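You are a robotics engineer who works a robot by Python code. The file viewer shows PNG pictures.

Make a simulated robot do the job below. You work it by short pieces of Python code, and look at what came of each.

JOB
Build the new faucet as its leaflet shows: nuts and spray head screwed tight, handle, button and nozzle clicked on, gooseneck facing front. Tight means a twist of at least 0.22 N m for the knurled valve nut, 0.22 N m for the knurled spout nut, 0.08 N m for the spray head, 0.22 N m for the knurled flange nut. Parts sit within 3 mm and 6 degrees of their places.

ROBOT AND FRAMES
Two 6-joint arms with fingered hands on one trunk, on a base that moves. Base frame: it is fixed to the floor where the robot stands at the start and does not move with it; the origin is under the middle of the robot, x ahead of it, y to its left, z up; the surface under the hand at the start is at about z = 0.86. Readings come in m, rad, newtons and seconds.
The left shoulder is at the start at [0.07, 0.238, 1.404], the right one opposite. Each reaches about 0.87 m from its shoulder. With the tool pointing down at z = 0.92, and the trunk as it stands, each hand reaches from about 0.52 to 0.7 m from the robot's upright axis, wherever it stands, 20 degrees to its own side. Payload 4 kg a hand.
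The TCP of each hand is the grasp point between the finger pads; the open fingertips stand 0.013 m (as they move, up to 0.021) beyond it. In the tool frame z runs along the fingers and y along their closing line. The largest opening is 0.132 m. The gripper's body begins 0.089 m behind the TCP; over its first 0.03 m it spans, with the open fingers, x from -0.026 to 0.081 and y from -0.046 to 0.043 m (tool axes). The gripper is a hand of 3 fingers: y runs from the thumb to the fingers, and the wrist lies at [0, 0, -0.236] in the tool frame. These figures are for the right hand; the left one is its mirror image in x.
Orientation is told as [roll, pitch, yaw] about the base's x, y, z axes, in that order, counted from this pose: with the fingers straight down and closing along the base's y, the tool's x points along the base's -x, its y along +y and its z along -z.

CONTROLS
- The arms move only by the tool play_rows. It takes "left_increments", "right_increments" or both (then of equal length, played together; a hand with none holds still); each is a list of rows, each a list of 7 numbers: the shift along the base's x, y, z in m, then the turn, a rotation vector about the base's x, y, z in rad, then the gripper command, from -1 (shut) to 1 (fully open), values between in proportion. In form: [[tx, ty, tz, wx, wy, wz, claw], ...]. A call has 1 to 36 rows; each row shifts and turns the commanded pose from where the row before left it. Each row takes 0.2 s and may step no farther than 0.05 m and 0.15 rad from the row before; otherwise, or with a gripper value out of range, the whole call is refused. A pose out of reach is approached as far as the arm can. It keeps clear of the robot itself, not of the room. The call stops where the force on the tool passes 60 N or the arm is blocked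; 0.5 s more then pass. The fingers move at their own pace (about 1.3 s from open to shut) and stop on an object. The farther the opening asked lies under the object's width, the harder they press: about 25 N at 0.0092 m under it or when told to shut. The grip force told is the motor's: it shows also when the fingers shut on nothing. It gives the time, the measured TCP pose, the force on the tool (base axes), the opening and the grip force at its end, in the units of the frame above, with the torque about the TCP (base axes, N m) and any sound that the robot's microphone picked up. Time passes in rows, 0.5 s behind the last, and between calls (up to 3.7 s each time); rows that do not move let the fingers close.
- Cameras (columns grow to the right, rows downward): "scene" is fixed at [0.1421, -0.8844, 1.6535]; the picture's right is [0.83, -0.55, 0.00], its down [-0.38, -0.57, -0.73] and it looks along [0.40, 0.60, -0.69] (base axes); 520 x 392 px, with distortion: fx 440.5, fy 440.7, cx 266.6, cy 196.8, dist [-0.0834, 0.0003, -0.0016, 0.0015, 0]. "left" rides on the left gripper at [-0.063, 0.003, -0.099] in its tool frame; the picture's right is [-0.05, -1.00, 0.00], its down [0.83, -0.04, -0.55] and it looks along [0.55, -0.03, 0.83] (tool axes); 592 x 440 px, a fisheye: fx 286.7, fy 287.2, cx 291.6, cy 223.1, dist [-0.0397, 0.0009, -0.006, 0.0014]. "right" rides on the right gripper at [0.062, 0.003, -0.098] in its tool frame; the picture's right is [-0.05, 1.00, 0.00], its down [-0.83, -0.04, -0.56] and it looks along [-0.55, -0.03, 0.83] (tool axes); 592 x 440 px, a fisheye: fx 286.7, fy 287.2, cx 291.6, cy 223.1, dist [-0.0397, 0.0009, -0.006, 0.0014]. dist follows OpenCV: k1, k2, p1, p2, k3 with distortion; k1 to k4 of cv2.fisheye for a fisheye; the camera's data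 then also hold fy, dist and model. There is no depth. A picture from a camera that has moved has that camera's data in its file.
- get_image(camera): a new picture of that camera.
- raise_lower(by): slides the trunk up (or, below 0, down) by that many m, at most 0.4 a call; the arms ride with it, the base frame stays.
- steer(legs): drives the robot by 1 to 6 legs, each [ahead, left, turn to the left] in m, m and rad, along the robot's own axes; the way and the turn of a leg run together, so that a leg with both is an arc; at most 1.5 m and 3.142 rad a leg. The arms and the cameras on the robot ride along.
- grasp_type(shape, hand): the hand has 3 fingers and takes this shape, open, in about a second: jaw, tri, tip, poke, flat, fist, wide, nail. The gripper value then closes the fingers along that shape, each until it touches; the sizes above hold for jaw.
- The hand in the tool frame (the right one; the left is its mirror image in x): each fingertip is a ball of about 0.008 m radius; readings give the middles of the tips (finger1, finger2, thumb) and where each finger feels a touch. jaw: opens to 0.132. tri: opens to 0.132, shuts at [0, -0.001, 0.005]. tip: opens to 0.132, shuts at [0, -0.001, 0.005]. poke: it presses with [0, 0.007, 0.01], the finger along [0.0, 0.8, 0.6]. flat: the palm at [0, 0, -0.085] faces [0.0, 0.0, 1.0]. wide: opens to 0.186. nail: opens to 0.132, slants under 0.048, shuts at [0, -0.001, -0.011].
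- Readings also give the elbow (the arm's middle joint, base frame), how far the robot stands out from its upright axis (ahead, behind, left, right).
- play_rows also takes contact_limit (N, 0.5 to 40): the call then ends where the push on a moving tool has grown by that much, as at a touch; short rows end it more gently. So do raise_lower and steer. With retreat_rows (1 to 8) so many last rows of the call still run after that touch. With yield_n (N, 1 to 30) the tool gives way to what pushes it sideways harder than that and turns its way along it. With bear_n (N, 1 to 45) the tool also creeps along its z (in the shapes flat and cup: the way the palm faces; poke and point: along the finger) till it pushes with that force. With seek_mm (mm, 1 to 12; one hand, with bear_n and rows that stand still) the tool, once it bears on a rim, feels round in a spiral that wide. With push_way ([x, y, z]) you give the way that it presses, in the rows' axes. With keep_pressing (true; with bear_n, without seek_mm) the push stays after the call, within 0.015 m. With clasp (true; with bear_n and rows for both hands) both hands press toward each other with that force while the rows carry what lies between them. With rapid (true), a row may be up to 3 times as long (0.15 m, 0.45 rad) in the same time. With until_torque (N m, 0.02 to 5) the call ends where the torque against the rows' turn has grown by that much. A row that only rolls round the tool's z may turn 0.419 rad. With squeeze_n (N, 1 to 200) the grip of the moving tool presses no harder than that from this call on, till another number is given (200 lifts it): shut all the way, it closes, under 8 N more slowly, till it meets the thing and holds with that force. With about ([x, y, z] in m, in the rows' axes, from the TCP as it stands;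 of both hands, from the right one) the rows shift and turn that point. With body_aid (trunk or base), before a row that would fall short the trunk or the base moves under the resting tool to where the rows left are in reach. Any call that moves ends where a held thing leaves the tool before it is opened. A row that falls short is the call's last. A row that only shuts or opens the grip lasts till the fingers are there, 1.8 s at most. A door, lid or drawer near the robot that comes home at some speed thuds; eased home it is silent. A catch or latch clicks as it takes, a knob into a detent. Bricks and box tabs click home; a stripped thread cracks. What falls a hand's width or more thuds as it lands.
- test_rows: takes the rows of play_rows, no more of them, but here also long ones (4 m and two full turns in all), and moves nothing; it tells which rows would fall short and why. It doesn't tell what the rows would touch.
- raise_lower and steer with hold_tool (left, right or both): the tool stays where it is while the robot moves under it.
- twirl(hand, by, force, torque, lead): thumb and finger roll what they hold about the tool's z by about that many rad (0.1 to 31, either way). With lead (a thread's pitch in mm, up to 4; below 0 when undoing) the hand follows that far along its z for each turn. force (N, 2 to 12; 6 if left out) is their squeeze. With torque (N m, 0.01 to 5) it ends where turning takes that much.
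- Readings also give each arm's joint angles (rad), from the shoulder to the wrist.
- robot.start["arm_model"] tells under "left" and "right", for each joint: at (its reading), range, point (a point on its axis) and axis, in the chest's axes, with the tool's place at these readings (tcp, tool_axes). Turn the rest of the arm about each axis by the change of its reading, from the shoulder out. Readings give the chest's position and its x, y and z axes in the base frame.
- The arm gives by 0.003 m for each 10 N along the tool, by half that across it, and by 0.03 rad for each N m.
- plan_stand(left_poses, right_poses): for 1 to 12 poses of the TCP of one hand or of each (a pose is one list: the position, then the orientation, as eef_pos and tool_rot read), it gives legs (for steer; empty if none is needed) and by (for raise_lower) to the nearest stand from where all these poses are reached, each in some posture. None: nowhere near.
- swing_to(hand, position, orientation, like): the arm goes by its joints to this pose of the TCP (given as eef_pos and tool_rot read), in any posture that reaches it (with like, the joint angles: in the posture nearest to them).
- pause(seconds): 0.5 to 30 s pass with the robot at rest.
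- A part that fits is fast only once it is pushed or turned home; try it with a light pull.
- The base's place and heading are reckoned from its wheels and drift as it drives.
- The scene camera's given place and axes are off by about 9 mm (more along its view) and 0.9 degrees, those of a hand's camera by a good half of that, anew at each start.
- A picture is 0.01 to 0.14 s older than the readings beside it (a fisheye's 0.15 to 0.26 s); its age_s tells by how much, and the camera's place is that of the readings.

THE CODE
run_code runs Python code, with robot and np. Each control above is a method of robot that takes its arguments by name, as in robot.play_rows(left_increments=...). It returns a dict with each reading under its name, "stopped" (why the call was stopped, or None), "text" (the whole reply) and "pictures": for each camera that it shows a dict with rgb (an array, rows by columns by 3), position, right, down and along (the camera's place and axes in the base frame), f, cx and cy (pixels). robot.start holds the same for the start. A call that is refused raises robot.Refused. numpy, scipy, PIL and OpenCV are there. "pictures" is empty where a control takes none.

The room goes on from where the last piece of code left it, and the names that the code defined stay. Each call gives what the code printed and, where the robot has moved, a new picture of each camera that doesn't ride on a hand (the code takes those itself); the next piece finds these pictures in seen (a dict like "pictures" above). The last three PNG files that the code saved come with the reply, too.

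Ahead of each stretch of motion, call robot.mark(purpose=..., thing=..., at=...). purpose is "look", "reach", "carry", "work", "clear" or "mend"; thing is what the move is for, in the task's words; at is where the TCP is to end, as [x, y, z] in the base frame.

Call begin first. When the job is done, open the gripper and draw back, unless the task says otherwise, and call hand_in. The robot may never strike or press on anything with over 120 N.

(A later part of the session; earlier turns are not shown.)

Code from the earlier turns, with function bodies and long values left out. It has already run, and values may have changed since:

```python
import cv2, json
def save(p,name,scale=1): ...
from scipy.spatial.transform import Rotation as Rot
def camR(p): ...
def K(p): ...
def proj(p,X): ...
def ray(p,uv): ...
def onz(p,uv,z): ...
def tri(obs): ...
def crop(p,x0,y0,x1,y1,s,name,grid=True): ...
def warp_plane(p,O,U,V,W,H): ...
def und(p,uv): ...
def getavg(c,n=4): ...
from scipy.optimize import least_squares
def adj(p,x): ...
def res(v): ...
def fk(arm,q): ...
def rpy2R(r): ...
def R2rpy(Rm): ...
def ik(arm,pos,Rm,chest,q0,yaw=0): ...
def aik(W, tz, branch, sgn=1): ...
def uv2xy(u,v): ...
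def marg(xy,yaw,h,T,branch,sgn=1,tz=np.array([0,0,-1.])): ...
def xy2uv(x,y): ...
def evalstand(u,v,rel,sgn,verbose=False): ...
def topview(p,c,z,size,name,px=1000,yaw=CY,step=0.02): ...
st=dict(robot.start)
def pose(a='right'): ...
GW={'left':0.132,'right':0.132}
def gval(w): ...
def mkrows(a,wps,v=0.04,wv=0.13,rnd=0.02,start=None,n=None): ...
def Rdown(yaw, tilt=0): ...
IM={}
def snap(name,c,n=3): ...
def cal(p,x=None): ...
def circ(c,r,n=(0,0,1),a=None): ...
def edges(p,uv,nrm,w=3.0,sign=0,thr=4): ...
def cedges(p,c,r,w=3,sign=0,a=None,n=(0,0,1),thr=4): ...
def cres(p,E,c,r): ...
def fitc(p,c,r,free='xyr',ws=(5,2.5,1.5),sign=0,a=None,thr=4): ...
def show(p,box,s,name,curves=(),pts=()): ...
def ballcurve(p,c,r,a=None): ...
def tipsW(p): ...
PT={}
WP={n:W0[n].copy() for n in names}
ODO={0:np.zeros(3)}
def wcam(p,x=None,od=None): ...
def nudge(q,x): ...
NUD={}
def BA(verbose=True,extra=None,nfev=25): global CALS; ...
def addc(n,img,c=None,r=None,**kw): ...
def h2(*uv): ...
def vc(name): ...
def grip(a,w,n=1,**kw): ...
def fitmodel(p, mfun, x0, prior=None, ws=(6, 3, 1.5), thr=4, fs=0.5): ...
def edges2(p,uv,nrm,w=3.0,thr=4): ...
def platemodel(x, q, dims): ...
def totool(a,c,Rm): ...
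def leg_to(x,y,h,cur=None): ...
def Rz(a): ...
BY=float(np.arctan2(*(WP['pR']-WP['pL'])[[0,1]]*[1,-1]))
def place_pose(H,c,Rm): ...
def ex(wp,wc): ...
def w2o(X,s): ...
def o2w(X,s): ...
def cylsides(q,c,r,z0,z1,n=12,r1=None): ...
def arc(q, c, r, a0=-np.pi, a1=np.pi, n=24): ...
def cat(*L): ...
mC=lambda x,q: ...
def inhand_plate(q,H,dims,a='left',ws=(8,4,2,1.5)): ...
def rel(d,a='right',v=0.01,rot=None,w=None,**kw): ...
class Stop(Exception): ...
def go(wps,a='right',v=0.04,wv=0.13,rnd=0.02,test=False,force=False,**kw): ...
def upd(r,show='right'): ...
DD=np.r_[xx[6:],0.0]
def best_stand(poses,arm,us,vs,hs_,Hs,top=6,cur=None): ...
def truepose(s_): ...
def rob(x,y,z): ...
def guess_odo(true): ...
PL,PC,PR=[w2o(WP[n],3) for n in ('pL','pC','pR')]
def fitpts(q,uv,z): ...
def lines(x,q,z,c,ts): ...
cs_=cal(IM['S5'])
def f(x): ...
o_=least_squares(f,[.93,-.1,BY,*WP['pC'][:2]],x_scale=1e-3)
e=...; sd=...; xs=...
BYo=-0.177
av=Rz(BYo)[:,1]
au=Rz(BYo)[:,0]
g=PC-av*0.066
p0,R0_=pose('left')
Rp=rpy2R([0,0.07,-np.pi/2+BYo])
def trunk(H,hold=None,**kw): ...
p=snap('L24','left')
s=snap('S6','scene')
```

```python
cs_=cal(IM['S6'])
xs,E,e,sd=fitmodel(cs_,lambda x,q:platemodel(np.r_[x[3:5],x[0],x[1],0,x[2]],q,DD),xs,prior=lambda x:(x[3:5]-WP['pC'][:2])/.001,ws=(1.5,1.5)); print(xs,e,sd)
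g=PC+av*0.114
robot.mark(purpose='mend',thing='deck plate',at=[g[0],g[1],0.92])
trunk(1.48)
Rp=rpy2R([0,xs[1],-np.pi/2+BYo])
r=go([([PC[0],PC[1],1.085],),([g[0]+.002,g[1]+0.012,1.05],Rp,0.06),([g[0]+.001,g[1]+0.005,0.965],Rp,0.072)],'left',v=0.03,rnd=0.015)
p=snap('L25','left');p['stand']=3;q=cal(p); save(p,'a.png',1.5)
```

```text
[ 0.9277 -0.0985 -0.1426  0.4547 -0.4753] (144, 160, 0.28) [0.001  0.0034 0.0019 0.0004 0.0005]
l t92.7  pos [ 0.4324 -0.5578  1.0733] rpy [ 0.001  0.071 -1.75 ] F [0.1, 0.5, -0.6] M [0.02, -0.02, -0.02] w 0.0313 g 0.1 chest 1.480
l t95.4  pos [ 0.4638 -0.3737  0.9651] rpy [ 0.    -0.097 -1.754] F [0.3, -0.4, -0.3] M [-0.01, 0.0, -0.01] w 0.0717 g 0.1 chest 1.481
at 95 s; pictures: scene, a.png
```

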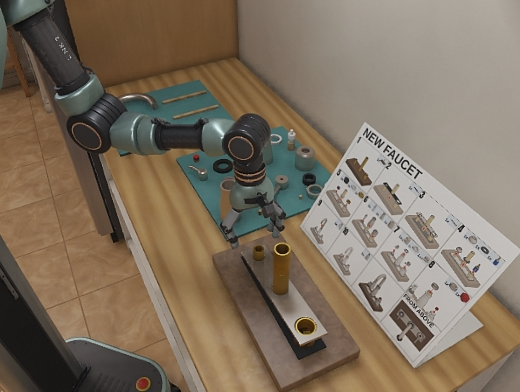

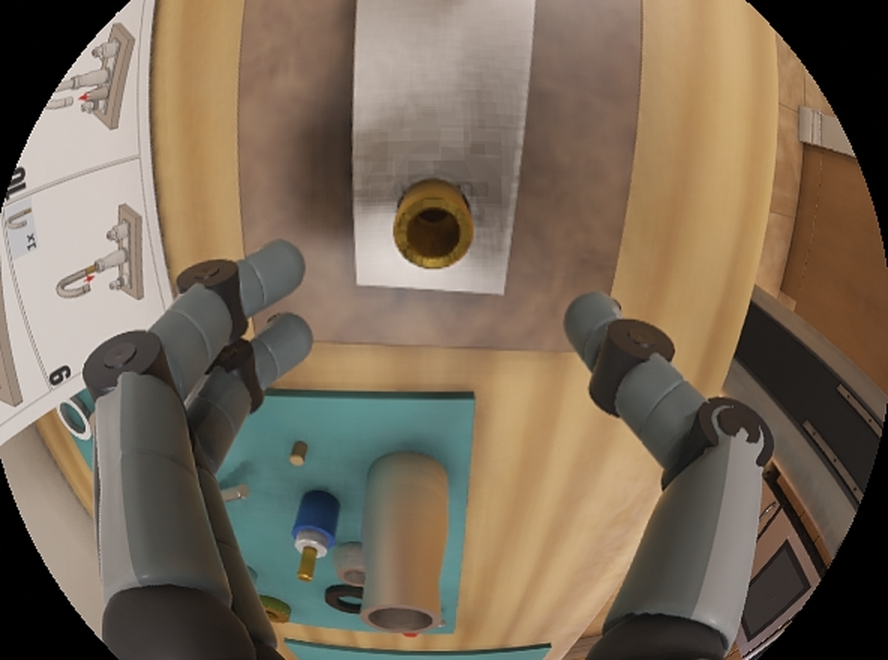

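```python
q=cal(IM['L25'])
for z in (0.910,0.915,0.92):
    A_=onz(q,[(237.8,189.6),(335.7,195.7)],z); print(z,np.linalg.norm(A_[0]-A_[1]),A_.mean(0))
print(PC+av*0.131, fitc(q,PL,.0115,ws=(3,2))[::2])
zE=0.9277-0.114*0.0985
r=go([([g[0],g[1],zE+0.002],Rp)],'left',v=0.015,contact_limit=3)
r=grip('left',0.0); print(st['left_fingertips'])
p=snap('L26','left');p['stand']=3;q=cal(p); save(p,'a.png',1.5)
```

```text
0.91 0.058032092827574225 [ 0.4657 -0.3613  0.91  ]
0.915 0.056167480445475364 [ 0.4654 -0.3633  0.915 ]
0.92 0.05430286806337649 [ 0.4651 -0.3653  0.92  ]
[ 0.4664 -0.3633  1.0498] (array([ 0.4608, -0.3928,  0.9434,  0.0117]), (49, 0.23))
l t97.7  pos [ 0.4632 -0.3818  0.9193] rpy [-0.004 -0.096 -1.744] F [0.8, -1.1, 0.5] M [0.01, 0.04, -0.01] w 0.0717 g 0.1 chest 1.481
l t99.8  pos [ 0.463  -0.3818  0.9193] rpy [-0.004 -0.096 -1.744] F [-1.0, 0.8, 2.1] M [-0.02, 0.02, -0.02] w 0.0522 g 25.6 chest 1.481
   left_mean force : [0.08, 0.15, 0.01]
   left_touch : [[-0.0128, 0.0299, 0.0053], [0.0118, 0.0304, 0.0074], [-0.0002, -0.0281, 0.0039]]
[[-0.0116, 0.0358, 0.0048], [0.0111, 0.0344, 0.0051], [-0.0001, -0.0339, 0.0041]]
at 100 s; pictures: scene, a.png
```

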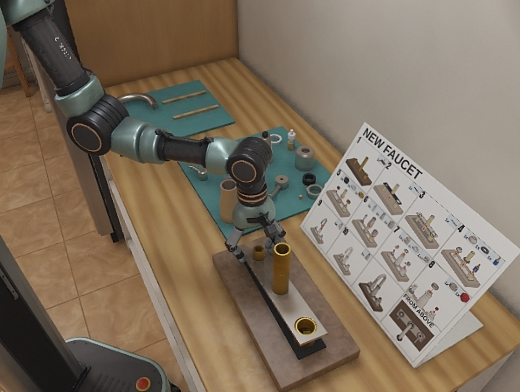

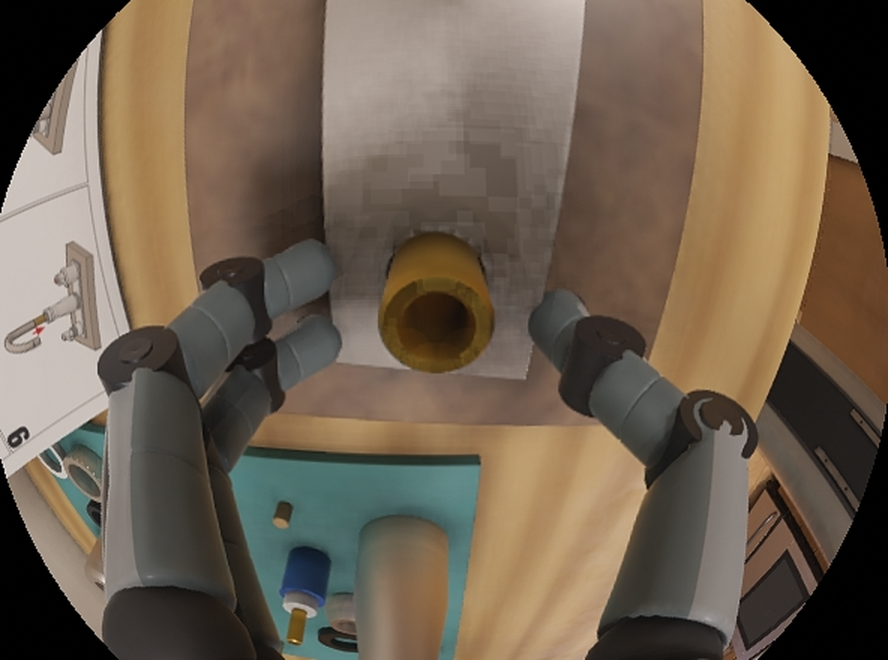

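```python
def plate_state(nm):
    global xs
    s=snap(nm,'scene'); cs_=cal(s); best=None
    for z0 in np.arange(0.902,0.945,0.006):
        for t0 in (-.09,-.045,0,.045,.09):
            x,E,e,sd=fitmodel(cs_,lambda x,q:platemodel(np.r_[WP['pC'][:2],x[0],x[1],0,x[2]],q,DD),[z0,t0,BY],ws=(1.5,1.2),thr=8)
            if best is None or e[0]>best[1][0]: best=(x,e)
    print('plate z,tilt,yaw',best); return s
r=rel(np.array([0,0,0.017])-av*0.0005,'left',v=0.003,rot=au*0.08,contact_limit=10)
s=plate_state('S7'); crop(s,225,225,345,370,7,'b.png')
```

```text
l t100.9 STOP stopped in row 3 (left hand): the force on the tool changed by as much as was asked; the commanded pose now lies on the row's line, as far along as th pos [ 0.462  -0.381   0.9213] rpy [ 0.    -0.092 -1.748] F [-4.8, 1.3, 3.6] M [-0.04, -0.11, -0.02] w 0.0476 g 25.4 chest 1.480
   left_touch : [[-0.0124, 0.0295, 0.0128], [0.0111, 0.0313, 0.0137], [-0.0001, -0.0261, 0.0034]]
plate z,tilt,yaw (array([ 0.929 , -0.1015, -0.1415]), (107, 115, 0.39))
at 101 s; pictures: scene, b.png
```

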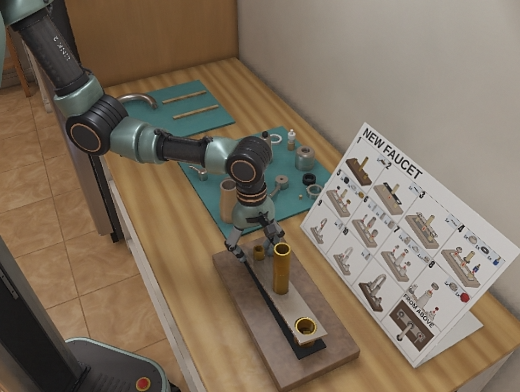

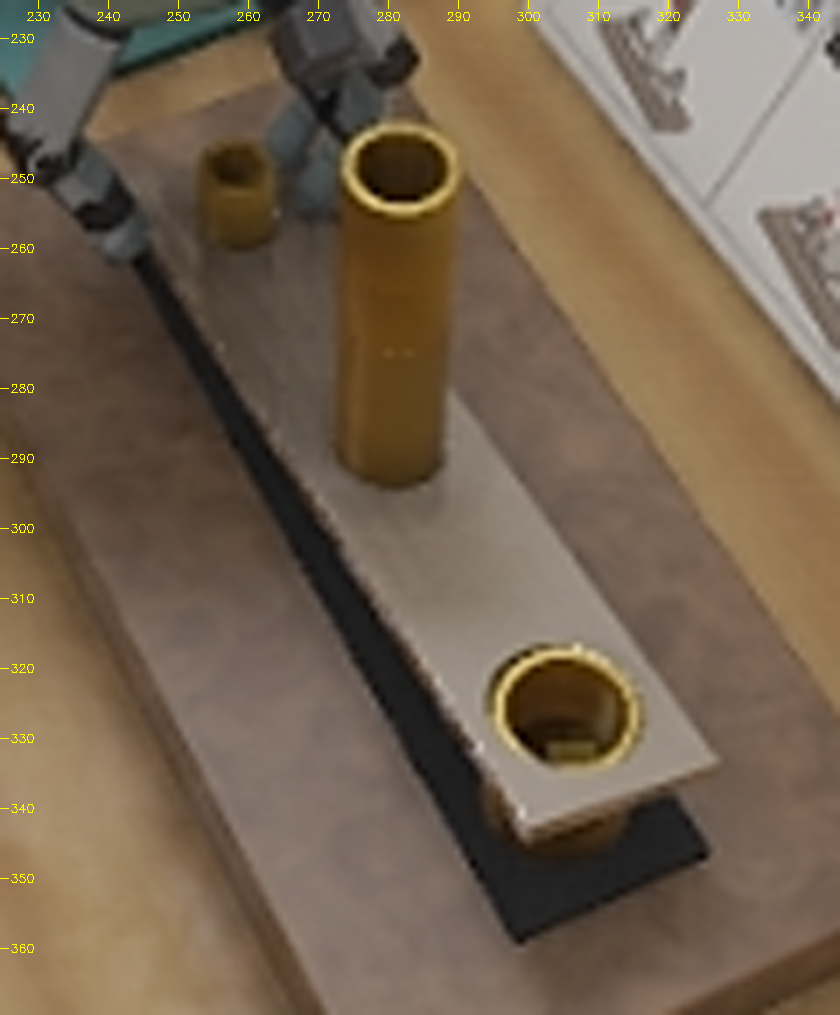

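```python
grip('left',0.070)
r=go([([g[0],g[1],0.9125],Rp)],'left',v=0.006,contact_limit=3)
r=grip('left',0.0,squeeze_n=14); print(st['left_fingertips'])
p=snap('L27','left');p['stand']=3; save(p,'a.png',1.2)
```

```text
l t102.8  pos [ 0.4625 -0.382   0.92  ] rpy [-0.002 -0.092 -1.747] F [0.1, -0.1, 0.2] M [0.01, -0.02, -0.01] w 0.0701 g 0.1 chest 1.480
   left_mean force : [-0.93, 0.57, 1.15]
l t103.9  pos [ 0.4663 -0.3791  0.9131] rpy [-0.001 -0.085 -1.745] F [-0.5, 0.2, -0.7] M [-0.03, 0.03, 0.03] w 0.0701 g 0.1 chest 1.480
l t106.0  pos [ 0.465  -0.3791  0.9121] rpy [ 0.001 -0.085 -1.745] F [-0.6, -0.4, 0.0] M [-0.01, -0.05, -0.03] w 0.0508 g 14.3 chest 1.480
   left_mean force : [-0.51, -0.09, -0.09]
   left_touch : [[-0.0113, 0.0279, 0.0042], [0.0119, 0.0283, 0.0042], [0.0004, -0.0296, -0.0011]]
[[-0.0123, 0.0339, 0.0054], [0.0121, 0.0343, 0.005], [-0.0002, -0.0337, 0.0045]]
at 106 s; pictures: scene, a.png
```

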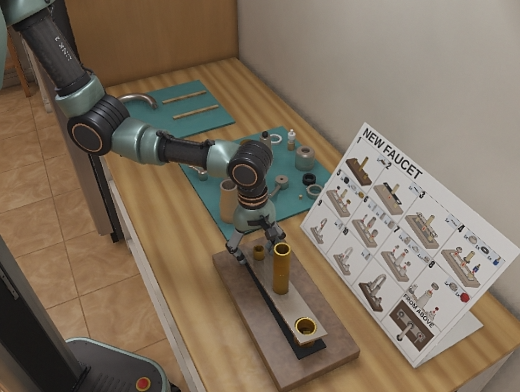

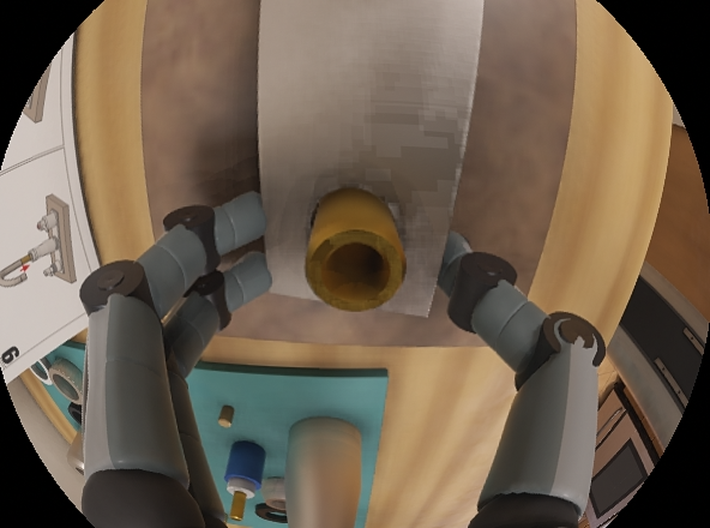

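```python
r=rel(np.array([0,0,0.018])-av*0.0005,'left',v=0.003,rot=au*0.075,contact_limit=14)
s=plate_state('S8'); crop(s,225,225,345,370,7,'b.png')
p=snap('L28','left');p['stand']=3; save(p,'a.png',1.2)
```

```text
l t107.8  pos [ 0.4643 -0.3789  0.9296] rpy [-0.002 -0.013 -1.744] F [-2.3, 1.9, -1.6] M [0.02, -0.07, -0.05] w 0.0505 g 13.7 chest 1.480
   left_touch : [[-0.0116, 0.0277, 0.0043], [0.0116, 0.0275, 0.0035], [-0.0003, -0.0301, -0.0019]]
plate z,tilt,yaw (array([ 0.9322,  0.0645, -0.1428]), (141, 154, 0.4))
at 108 s; pictures: scene, b.png, a.png
```

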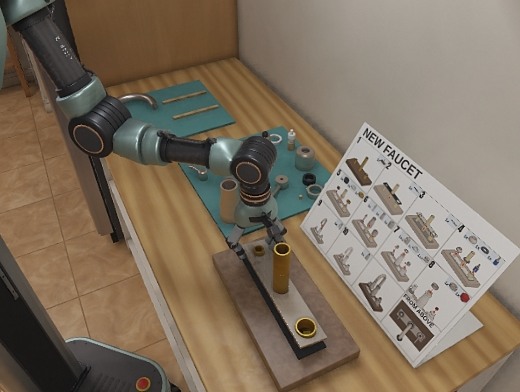

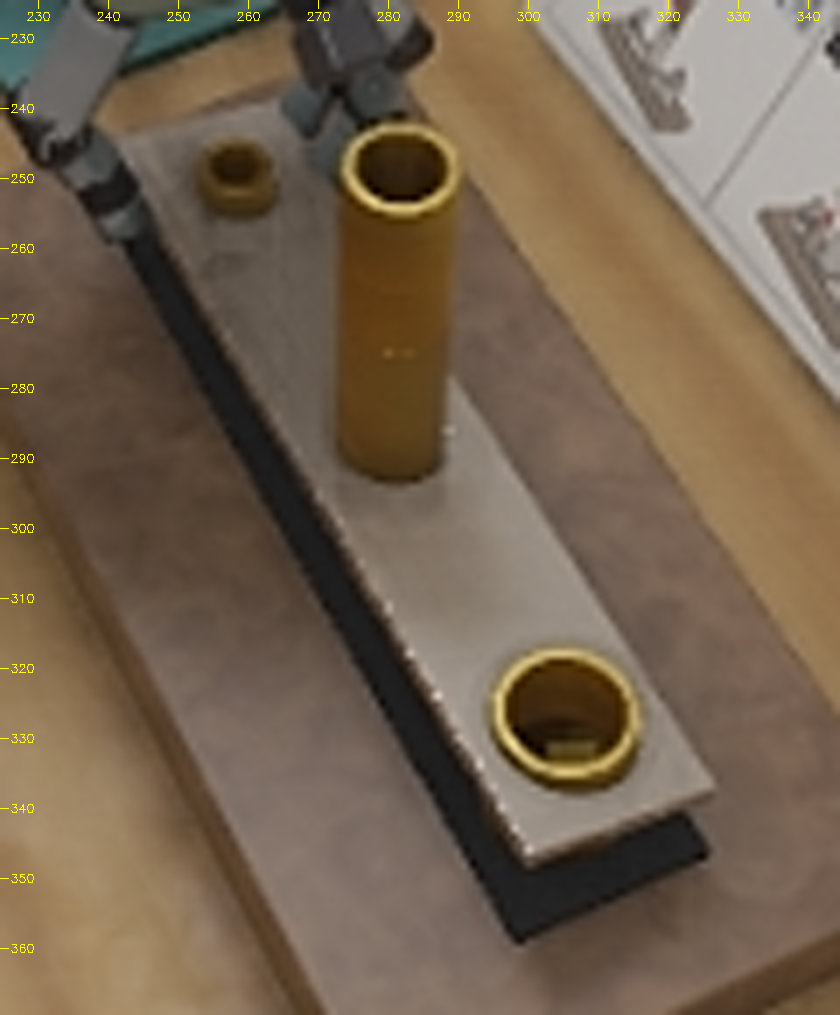

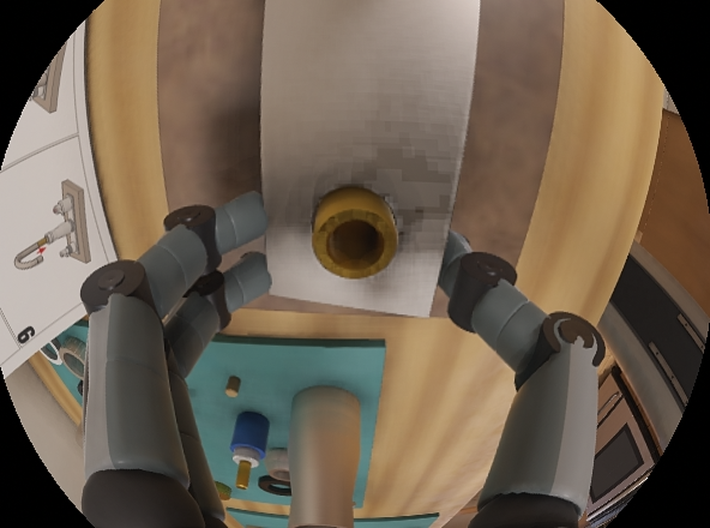

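```python
robot.mark(purpose='carry',thing='deck plate',at=[g[0],g[1],0.908])
r=rel(np.array([-0.0008,0,-0.022]),'left',v=0.002,rot=-av*0.05,contact_limit=8)
s=plate_state('S9'); crop(s,225,225,345,370,7,'b.png')
```

```text
l t110.9  pos [ 0.4651 -0.3798  0.9099] rpy [ 0.052 -0.014 -1.742] F [0.0, 0.5, -0.9] M [0.01, -0.03, -0.01] w 0.0499 g 14.2 chest 1.480
   left_touch : [[-0.0121, 0.028, 0.0039], [0.0122, 0.0275, 0.0038], [-0.0004, -0.0302, -0.0028]]
plate z,tilt,yaw (array([ 0.9092,  0.0585, -0.1397]), (154, 168, 0.45))
at 111 s; pictures: scene, b.png
```

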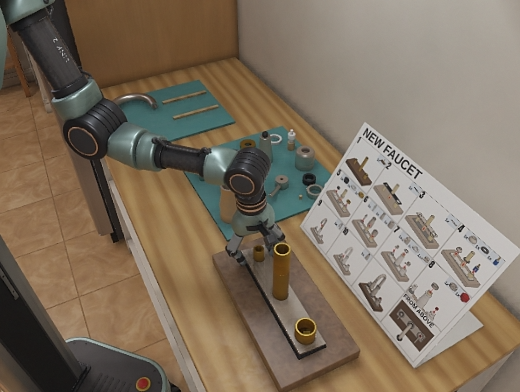

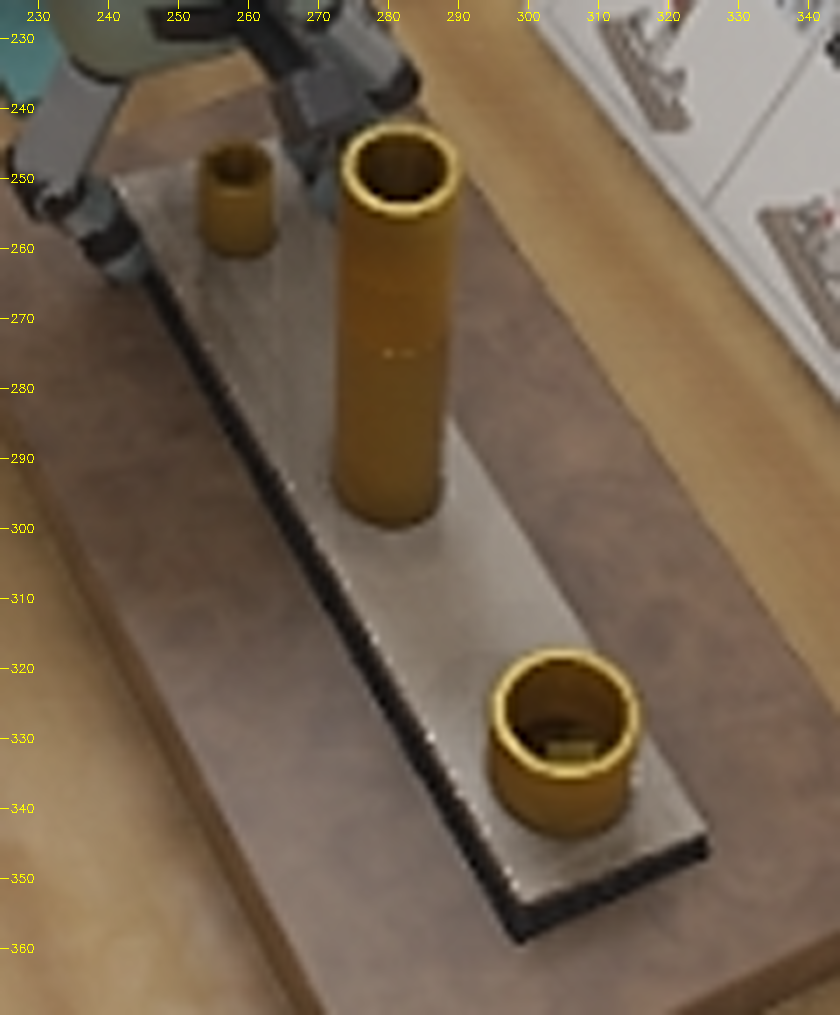

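```python
p0,R0_=pose('left')
robot.mark(purpose='clear',thing='deck plate',at=list(p0+[0,0,0.08]))
r=upd(robot.play_rows(left_increments=[[0,0,0,0,0,0,gval(w)] for w in (0.054,0.060,0.068,0.074)]),'left'); GW['left']=0.074
r=go([(p0+[0,0,0.03],),(p0+[0.005,0.01,0.075],Rdown(-np.pi/2+BYo))],'left',v=0.03)
s=plate_state('S10'); crop(s,225,225,345,370,7,'b.png')
p=snap('L29','left');p['stand']=3; save(p,'a.png',2)
```

```text
l t113.2  pos [ 0.4646 -0.3797  0.9094] rpy [ 0.052 -0.014 -1.742] F [-0.5, 0.5, 0.6] M [0.03, 0.0, 0.02] w 0.0737 g 0.1 chest 1.480
   left_mean force : [0.21, 0.08, -0.33]
l t114.4  pos [ 0.4694 -0.3703  0.9857] rpy [ 0.002  0.004 -1.753] F [-0.6, 0.6, -1.1] M [0.04, 0.01, 0.02] w 0.0738 g 0.0 chest 1.480
plate z,tilt,yaw (array([ 0.9013,  0.0302, -0.1418]), (182, 184, 0.24))
at 114 s; pictures: scene, b.png, a.png
```

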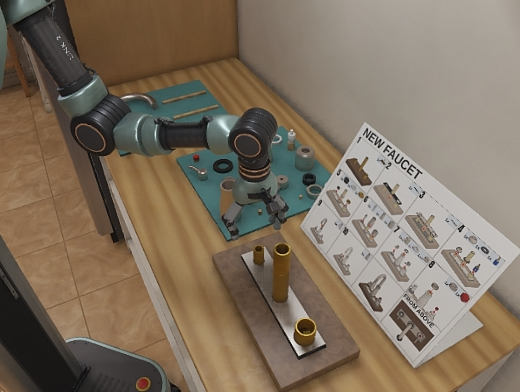

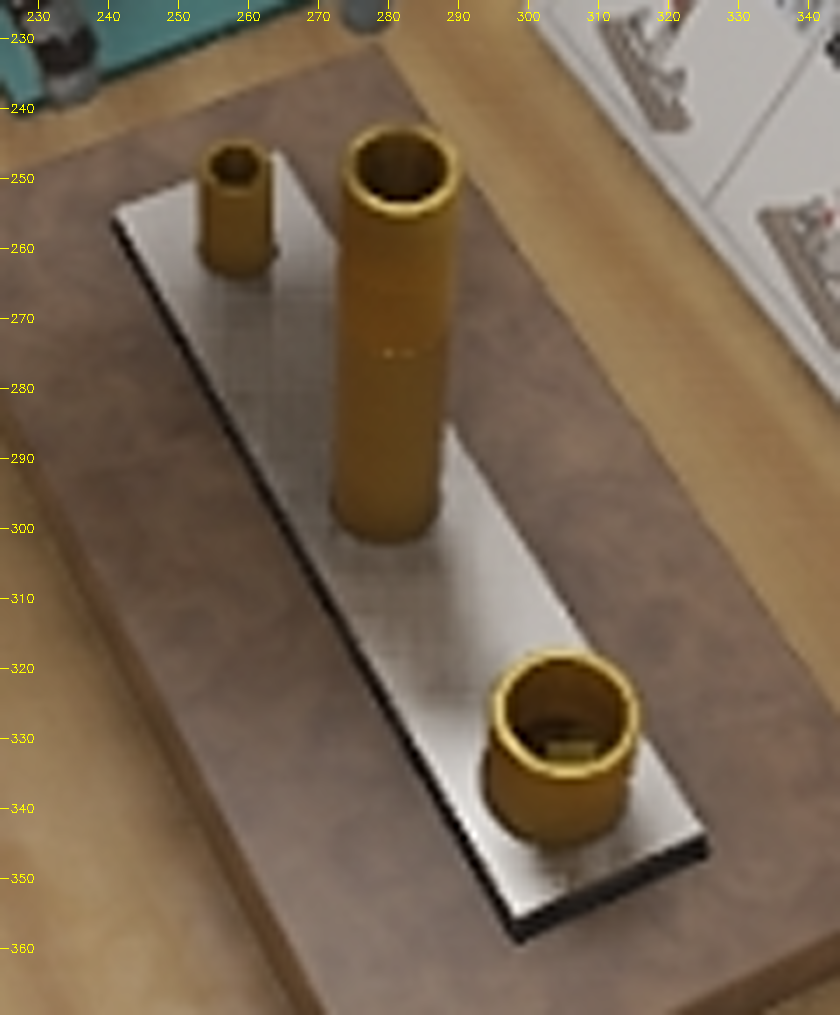

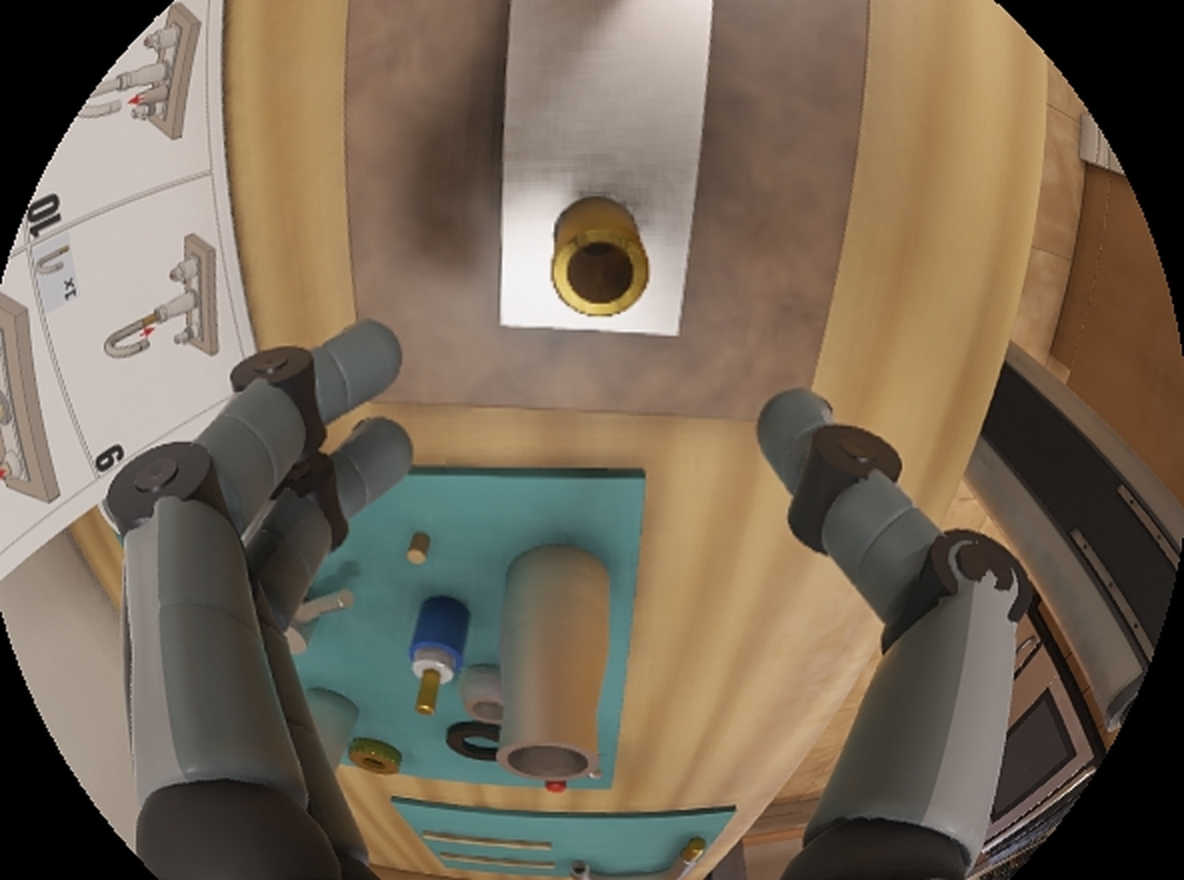

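```python
q=cal(IM['L29'])
for z in (0.898,0.902,0.906):
    A_=onz(q,[h2(500,325),h2(679,335)],z); print(z,np.linalg.norm(A_[0]-A_[1]),A_.mean(0))
def tool_on_x(name,uv,x):
    p=IM[name];q=cal(p);P_,R_=p['tool']; o_=R_.T@(q['position']-P_); d=R_.T@ray(q,uv); return o_+d*(x-o_[0])/d[0]
def h15(*uv): return (np.array(uv,float)+.5)/1.5-.5
for name,w,pts in [('L0',.132,[h2(150,478),h2(202,372),h2(940,455),h2(973,557)]),('L29',.074,[h2(155,478),h2(268,370),h2(860,455),h2(975,560)]),('L26',.052,[h15(137,348),h15(232,272),h15(608,337),h15(712,412)]),('L24',.032,[h15(163,343),h15(270,268),h15(580,333),h15(697,405)])]:
    print(w,[tool_on_x(name,uv,x).round(3) for uv,x in zip(pts,[-.025,-.024,-.012,-.013])])
print('cam in tool',IM['L29']['tool'][1].T@(q['position']-IM['L29']['tool'][0]))
s=cal(IM['S6']); P_,R_=IM['L24']['tool']; P_=o2w(P_,3); R_=Rz(ODO[3][2])@R_
box=lambda x,y,z:np.array([[a,b,c] for a in x for b in y for c in z])@R_.T+P_
show(s,(260,215,350,330),8,'a.png',[box([-.081],np.linspace(-.02,.02,9),np.linspace(-.12,-.08,9)),box(np.linspace(-.026,.026,9),[-.046,.043],[-.089]),circ(P_-R_[:,2]*.15,.04),circ(P_-R_[:,2]*.236,.05)])
```

```text
0.898 0.0617958891477095 [ 0.4678 -0.3548  0.898 ]
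0.902 0.06043796395344955 [ 0.4676 -0.3565  0.902 ]
0.906 0.05908003875918966 [ 0.4675 -0.3581  0.906 ]
0.132 [array([-0.025,  0.052, -0.054]), array([-0.024,  0.062, -0.026]), array([-0.012, -0.066, -0.022]), array([-0.013, -0.055, -0.049])]
0.074 [array([-0.025,  0.05 , -0.054]), array([-0.024,  0.048, -0.025]), array([-0.012, -0.046, -0.023]), array([-0.013, -0.055, -0.05 ])]
0.052 [array([-0.025,  0.046, -0.051]), array([-0.024,  0.041, -0.024]), array([-0.012, -0.037, -0.022]), array([-0.013, -0.051, -0.047])]
0.032 [array([-0.025,  0.042, -0.049]), array([-0.024,  0.033, -0.021]), array([-0.012, -0.031, -0.021]), array([-0.013, -0.049, -0.045])]
cam in tool [-0.0591  0.0029 -0.0946]
at 114 s; pictures: a.png
```

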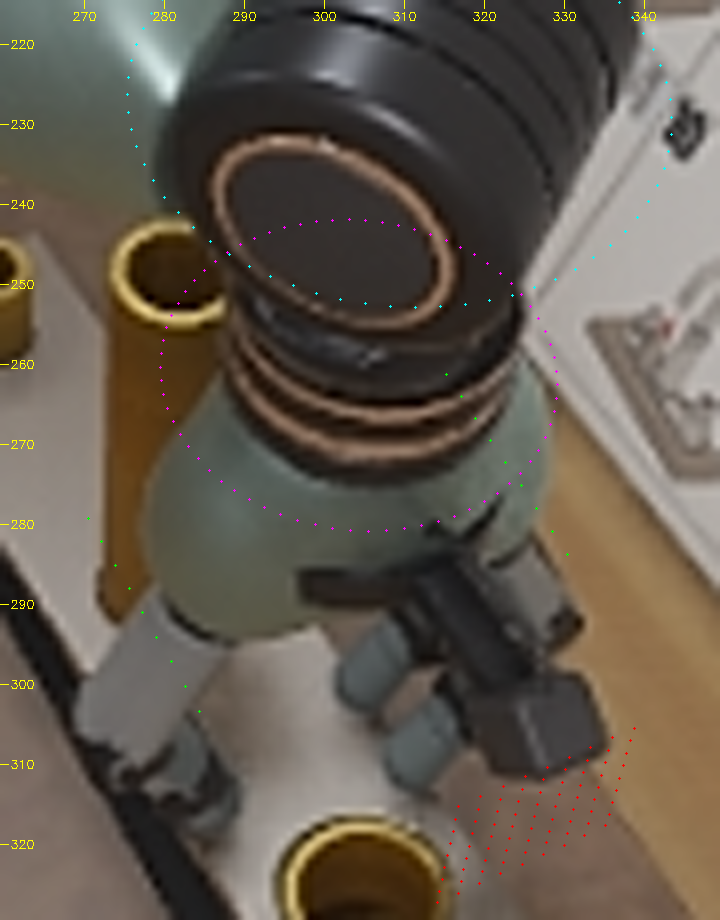

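```python
q=cal(IM['L29'])
pl,E,e=fitc(q,PL,.0117,ws=(4,2)); print('Lpipe',pl,e, fitc(q,pl[:3],.0077,ws=(3,2))[::2])
xb,E,e,sd=fitmodel(q,lambda x,q:lines(x,q,0.893,PC,np.linspace(.03,.13,30)),[-.178,-.084,.084],ws=(6,3,1.5)); print('base',xb,e,xb[2]-xb[1])
for t0,t1 in [(.015,.06),(.08,.125)]:
    xl,E,e,sd=fitmodel(q,lambda x,q:lines(x,q,0.902,PC,np.linspace(t0,t1,30)),[-.178,-.029,.029],ws=(6,3,1.5),prior=lambda x:[(x[0]+.177)*1e4]); print('plate',xl,e,xl[2]-xl[1])
crop(q,235,60,370,180,8,'a.png')
crop(cal(IM['S10']),232,238,282,280,16,'b.png')
```

```text
Lpipe [ 0.4619 -0.3919  0.9434  0.0117] (24, 0.47) (array([ 0.4623, -0.3916,  0.9434,  0.0081]), (21, 0.43))
base [-0.1801 -0.0884  0.0852] (60, 60, 0.23) 0.17356275424000334
plate [-0.177  -0.0303  0.0292] (43, 43, 0.19) 0.05959100199438659
plate [-0.177  -0.0298  0.0296] (60, 60, 0.22) 0.05941818216138773
at 114 s; pictures: a.png, b.png
```

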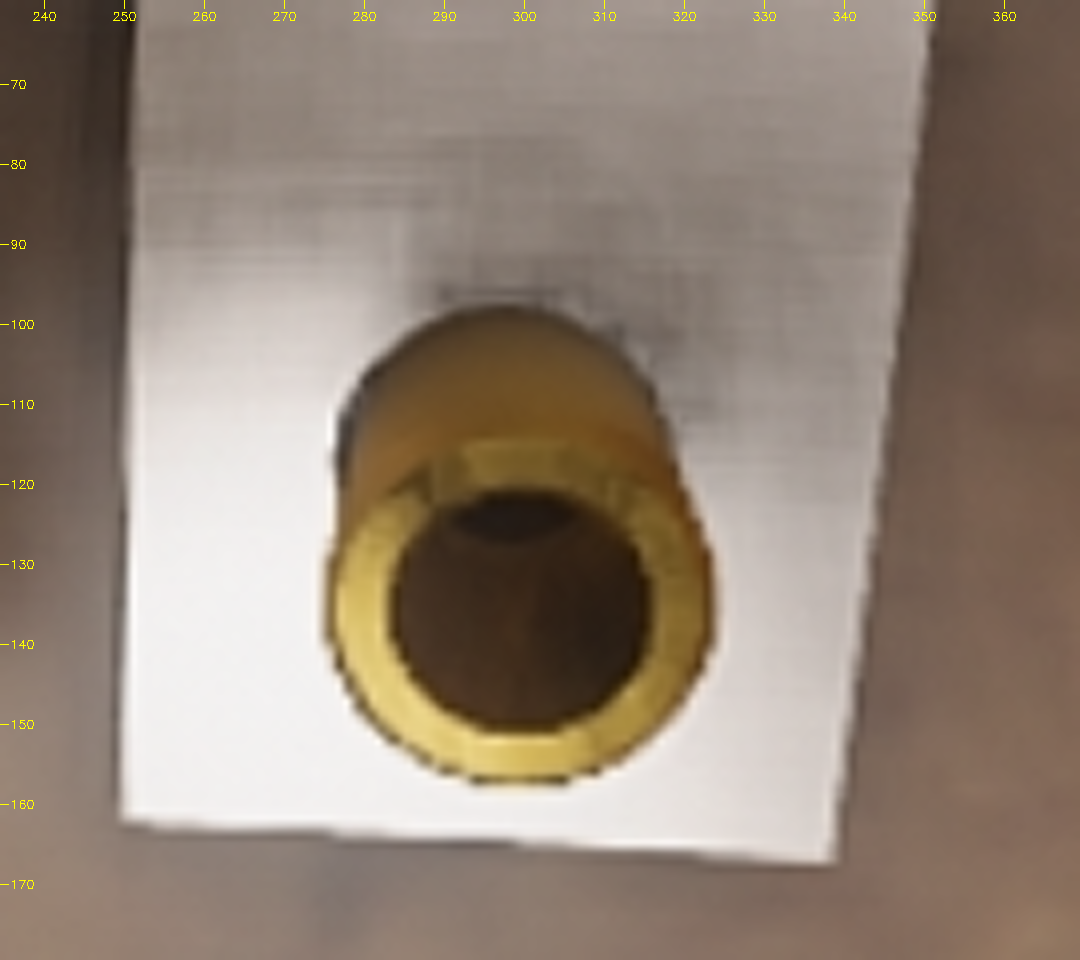

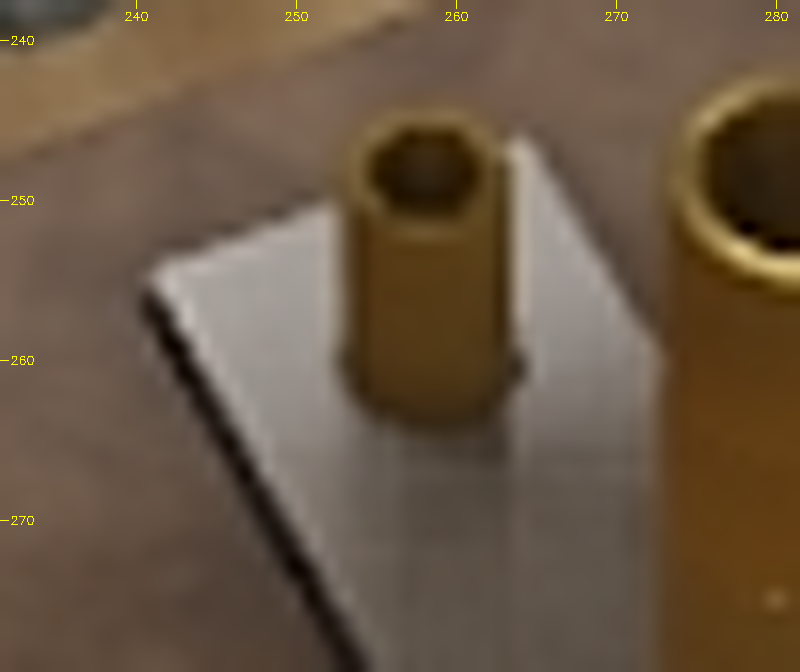

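```python
for n,uv in dict(pL=(599.5,271),matA=(645.5,477),matB=(611,788),peg1=(416,556),cart=(426,710),body=(546,760),vnut=(373,763),mat2B=(391,801),mat2A=(736,810),button=(555.5,788)).items(): PT[n]['L29']=h2(*uv)
BA(extra=ex,verbose=False); print(ODO[3],NUD['L29']*1e3)
PL,PC,PR=[w2o(WP[n],3) for n in ('pL','pC','pR')]; print(PL,PC,PR)
O={n:w2o(WP[n],3) for n in WP}
OBS={n:[np.r_[O[n][:2],r,z]] for n,(r,z) in dict(flange=(.022,.89),ring=(.025,.877),fnut=(.017,.885),wA=(.021,.877),wB=(.021,.877),vnut=(.024,.884),pump=(.011,.936),body=(.025,.974),dome=(.026,.921),snut=(.023,.887),button=(.007,.885),spray=(.019,.965),peg1=(.004,.882),peg2=(.004,.88),pL=(.012,.944),pC=(.016,1.05),pR=(.02,.938)).items()}
OBS['cart']=[np.r_[O['cart'][:2],.016,.915],np.r_[O['cart'][:2],.005,.937]]
OBS['nozzle']=[np.r_[O['nozzle'][:2],.011,.897]]+[np.r_[(O['nozzle']+t*(O['nozzletip']-O['nozzle']))[:2],.004,.895] for t in (.4,.6,.8,1)]
OBS['handle']=[np.r_[O['handle'][:2],.018,.894]]+[np.r_[(O['handle']+t*(O['handletip']-O['handle']))[:2],.005,.899] for t in (.35,.5,.65,.8,1)]
def handsph(w):
    S_=[]
    def chain(pts):
        for a,b in zip(pts[:-1],pts[1:]):
            for t in np.linspace(0,1,4): S_.append(np.array(a)*(1-t)+np.array(b)*t)
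    for x in (-.012,.012): chain([(x,w/2+.008,.005,.008),(x,.0215+.36*w,-.023,.0125),(x,min(.052,.036+.2*w),-.052,.014),(x,.025,-.09,.014)])
    chain([(0,-w/2-.009,.004,.008),(0,-.02-.35*w,-.022,.0125),(0,-min(.055,.044+.15*w),-.048,.014),(0,-.03,-.09,.015)])
    for y in (-.025,0,.022):
        for z in (-.112,-.125): S_.append((0,y,z,.025))
    for z in (-.15,-.17,-.19): S_.append((0,0,z,.034))
    S_.append((0,0,-.236,.06))
    for x in (-.045,-.063): S_.append((x,.003,-.102,.02))
    return np.array(S_)
def clear(pos,R_,w,skip=(),arm='left'):
    H=handsph(w).copy()
    if arm=='right': H[:,0]*=-1
    X=H[:,:3]@R_.T+pos; best=(9,None)
    for n,L_ in OBS.items():
        if n in skip: continue
        for c in L_:
            dr=np.maximum(np.linalg.norm(X[:,:2]-c[:2],axis=1)-c[2],0); dz=np.maximum(X[:,2]-c[3],0)
            d=(np.hypot(dr,dz)-H[:,3]).min()
            if d<best[0]: best=(round(float(d),3),n)
    return best
def yaws(pos,w,skip): print({y:clear(pos,Rdown(np.radians(y)),w,skip) for y in range(-180,31,15)})
yaws(np.r_[O['flange'][:2],.884],.056,['flange'])
yaws(np.r_[PL[:2],.917],.056,['pL'])
```

```text
cost 83.69110016268101 479
S [ -2.3306  -3.0727   8.034    5.3538  -6.3431 -11.0034] 
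L [-0.073   0.5307  5.1461 -2.526   4.7047 -0.9609] [0.5493 0.8025 1.1156 1.6035 2.1339 2.6559] 
R [ -4.7449  -1.1263 -14.9022   0.9638  -0.2278  -2.4185] [1.1481 1.1849 1.5459 3.2408 2.7133 2.9109]
[0.005  0.0181 0.0339] [ -0.0807  -0.1524  -2.3318 -13.7739  -1.9687   0.1898]
[ 0.4619 -0.3915  0.9433] [ 0.4436 -0.4916  1.0501] [ 0.4253 -0.5917  0.9378]
{-180: (0.005, 'cart'), -165: (0.005, 'cart'), -150: (0.005, 'cart'), -135: (0.01, 'body'), -120: (0.008, 'body'), -105: (0.013, 'body'), -90: (0.026, 'body'), -75: (0.028, 'ring'), -60: (0.02, 'ring'), -45: (0.016, 'ring'), -30: (0.016, 'ring'), -15: (0.01, 'cart'), 0: (0.003, 'cart'), 15: (0.004, 'cart'), 30: (0.01, 'cart')}
{-180: (0.023, 'pC'), -165: (0.025, 'pC'), -150: (0.032, 'pC'), -135: (0.023, 'pC'), -120: (0.009, 'pC'), -105: (0.003, 'pC'), -90: (0.007, 'pC'), -75: (0.019, 'pC'), -60: (0.034, 'pC'), -45: (0.036, 'pC'), -30: (0.025, 'pC'), -15: (0.02, 'pC'), 0: (0.021, 'pC'), 15: (0.029, 'pC'), 30: (0.041, 'pC')}
at 114 s; pictures: none, as the robot has not moved
```

```python
def look(name,a='left',wait=True):
    if wait: upd(robot.pause(seconds=0.5),None)
    p=snap(name,a); p['stand']=STAND; p['still']=True; return cal(p)
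STAND=3
q=look('L30',wait=False)
print(IM['L30']['position'],IM['L29']['position'],IM['L30']['along'],IM['L29']['along'])
g0=cv2.cvtColor(IM['L29']['rgb'],cv2.COLOR_RGB2GRAY);g1=cv2.cvtColor(IM['L30']['rgb'],cv2.COLOR_RGB2GRAY)
nm=[n for n in PT if 'L29' in PT[n]]
p1,ok,_=cv2.calcOpticalFlowPyrLK(g0,g1,np.float32([PT[n]['L29'] for n in nm]).reshape(-1,1,2),None,winSize=(15,15))
for n,u in zip(nm,p1[:,0]): print(n,u-PT[n]['L29'])
```

```text
[ 0.4606 -0.4325  1.0839] [ 0.4606 -0.4325  1.0839] [ 0.0725  0.5531 -0.8299] [ 0.0725  0.5531 -0.8299]
matA [-0.3623 -0.0267]
matB [ 0.4724 -0.7551]
mat2A [-0.2703  0.0433]
mat2B [0.4627 0.1062]
button [ 0.0447 -0.1562]
cart [-0.0202 -0.0565]
body [-1.4444 -0.0085]
peg1 [-0.0274 -0.0965]
vnut [ 0.073  -0.1669]
pL [ 1.3938 -0.6925]
at 114 s; pictures: none, as the robot has not moved
```

```python
f_=O['flange']; Y=np.radians(-68)
robot.mark(purpose='reach',thing='flange',at=[f_[0],f_[1],0.884])
r=go([([0.52,-0.30,1.005],),([f_[0]+.005,f_[1]-.03,1.0],Rdown(Y),0.06),([f_[0],f_[1],0.935],Rdown(Y),0.058)],'left',rnd=0.025)
q=look('L31'); save(q,'a.png',2)
```

```text
l t116.8 STOP stopped in row 10 (left hand): the force on the tool passed its limit at 68 N (the readings are from after the stop); the commanded pose is now the me pos [ 0.5732 -0.1329  0.9729] rpy [-0.06  -0.032 -1.184] F [0.1, 0.8, -0.1] M [0.02, 0.03, -0.01] w 0.0614 g 0.1 chest 1.480
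   stops so far : 1, the hardest at 68 N
   left_mean force : [-0.43, 0.15, 0.37]
   right_mean force : [0.23, -0.09, 0.2]
   stops so far : 1, the hardest at 68 N
at 117 s; hardest force stop 68 N; pictures: scene, a.png
```

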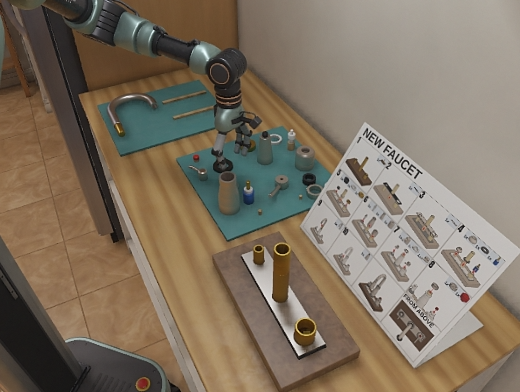

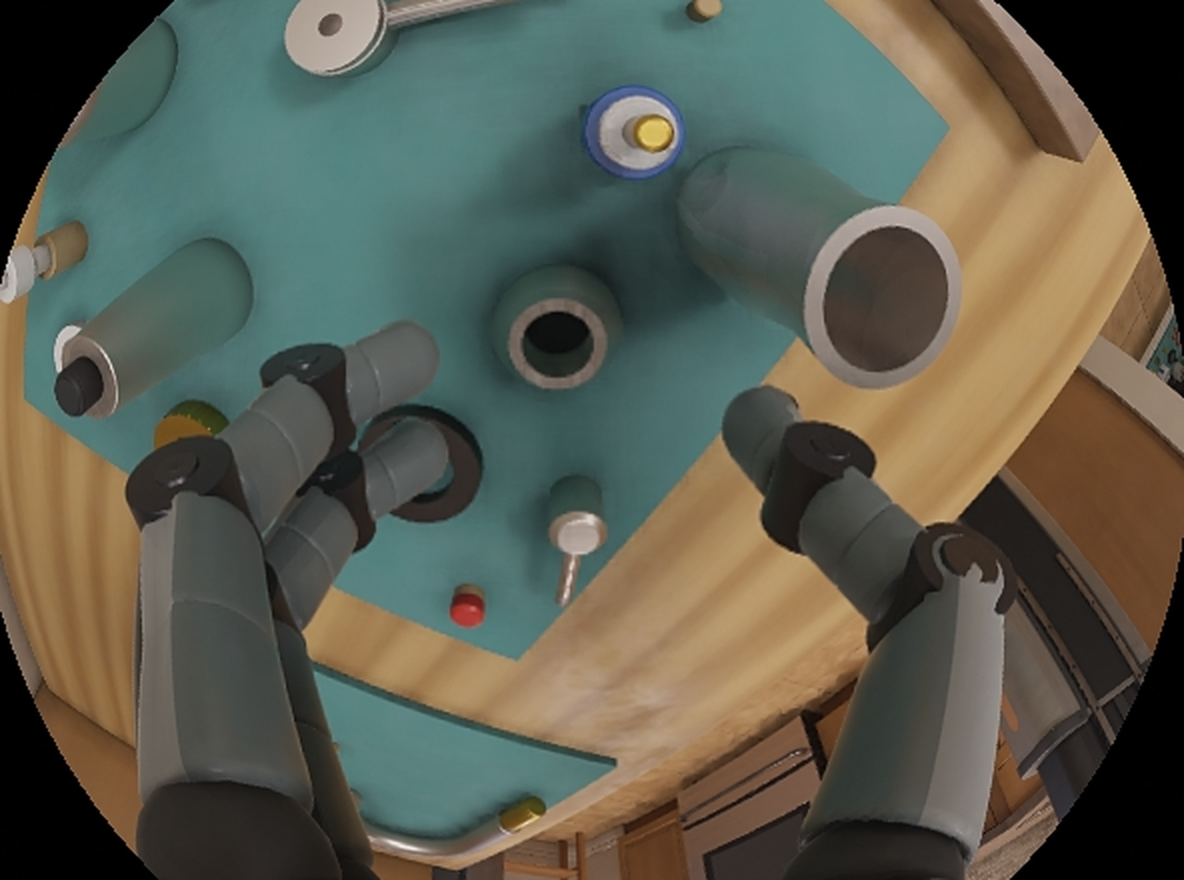

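```python
print(st['left_joint angles'],st['left_elbow'],st['chest position'],st['chest axes'])
P_,R_=IM['L30']['tool']
GW['left']=0.074
rows,_=mkrows('left',[([0.52,-0.30,1.005],),([f_[0]+.005,f_[1]-.03,1.0],Rdown(Y),0.06),([f_[0],f_[1],0.935],Rdown(Y),0.058)],rnd=0.025,start=(P_,R_))
GW['left']=0.061
cur=st['robot x, y, heading']; qq=np.array(st['left_joint angles']); ch=np.array(st['chest position'])
for i,row in enumerate(rows):
    P_=P_+row[:3]; R_=Rot.from_rotvec(row[3:6]).as_matrix()@R_
    qq,e=ik('left',P_,R_,ch,qq,cur[2]); el=Rz(cur[2])@fk('left',qq)[2][3]+ch
    print(i+1,P_,qq.round(2),round(e,4),el.round(3),clear(P_,R_,0.065))
q=cal(IM['L31'])
print(O['body'],onz(q,h2(884,297),.9734),O['cart'],onz(q,h2(653,133),.937),O['flange'],onz(q,h2(558,343),.8897))
```

```text
[-0.237, 0.904, 0.0, 1.709, 0.934, -1.393, 1.414] [0.3956, 0.1316, 1.2813] [-0.0279, -0.1184, 1.4798] [[0.5985, -0.8011, -0.0003], [0.8011, 0.5985, 0.0005], [-0.0002, -0.0006, 1.0]]
1 [ 0.4811 -0.3541  0.9901] [ 0.27  0.07  0.    1.54  0.07 -1.81  0.74] 0.0 [ 0.29  -0.106  1.18 ] (0.049, 'pL')
2 [ 0.5022 -0.3246  0.9982] [ 0.24  0.18  0.    1.59  0.17 -1.84  0.75] 0.0 [ 0.311 -0.078  1.181] (0.072, 'pL')
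3 [ 0.5206 -0.2942  1.004 ] [ 0.2   0.29  0.    1.64  0.29 -1.84  0.78] 0.0 [ 0.331 -0.047  1.185] (0.052, 'body')
4 [ 0.5314 -0.2614  1.0038] [ 0.14  0.4   0.    1.68  0.4  -1.81  0.93] 0.0 [ 0.345 -0.01   1.191] (0.028, 'body')
5 [ 0.5412 -0.2283  1.0027] [ 0.06  0.52  0.    1.72  0.52 -1.77  1.08] 0.0 [0.359 0.028 1.204] (0.017, 'body')
6 [ 0.551  -0.1952  1.0016] [-0.02  0.64  0.    1.74  0.65 -1.69  1.23] 0.0 [0.373 0.066 1.223] (0.016, 'body')
7 [ 0.5606 -0.1623  0.9999] [-0.11  0.78  0.    1.75  0.77 -1.6   1.38] 0.0 [0.387 0.102 1.25 ] (0.019, 'body')
8 [ 0.5644 -0.1377  0.9831] [-0.18  0.84  0.    1.73  0.82 -1.5   1.43] 0.0 [0.389 0.122 1.263] (0.03, 'body')
9 [ 0.5621 -0.1218  0.9502] [-0.22  0.8   0.    1.66  0.79 -1.42  1.38] 0.0 [0.376 0.125 1.256] (0.036, 'body')
10 [ 0.5609 -0.1148  0.935 ] [-0.23  0.78  0.    1.63  0.77 -1.38  1.35] 0.0 [0.371 0.126 1.252] (0.037, 'flange')
[ 0.5041 -0.2121  0.974 ] [ 0.5188 -0.1863  0.9734] [ 0.5707 -0.1921  0.9369] [ 0.5708 -0.1928  0.937 ] [ 0.5609 -0.1148  0.89  ] [ 0.5604 -0.1173  0.8897]
at 117 s; pictures: none, as the robot has not moved
```

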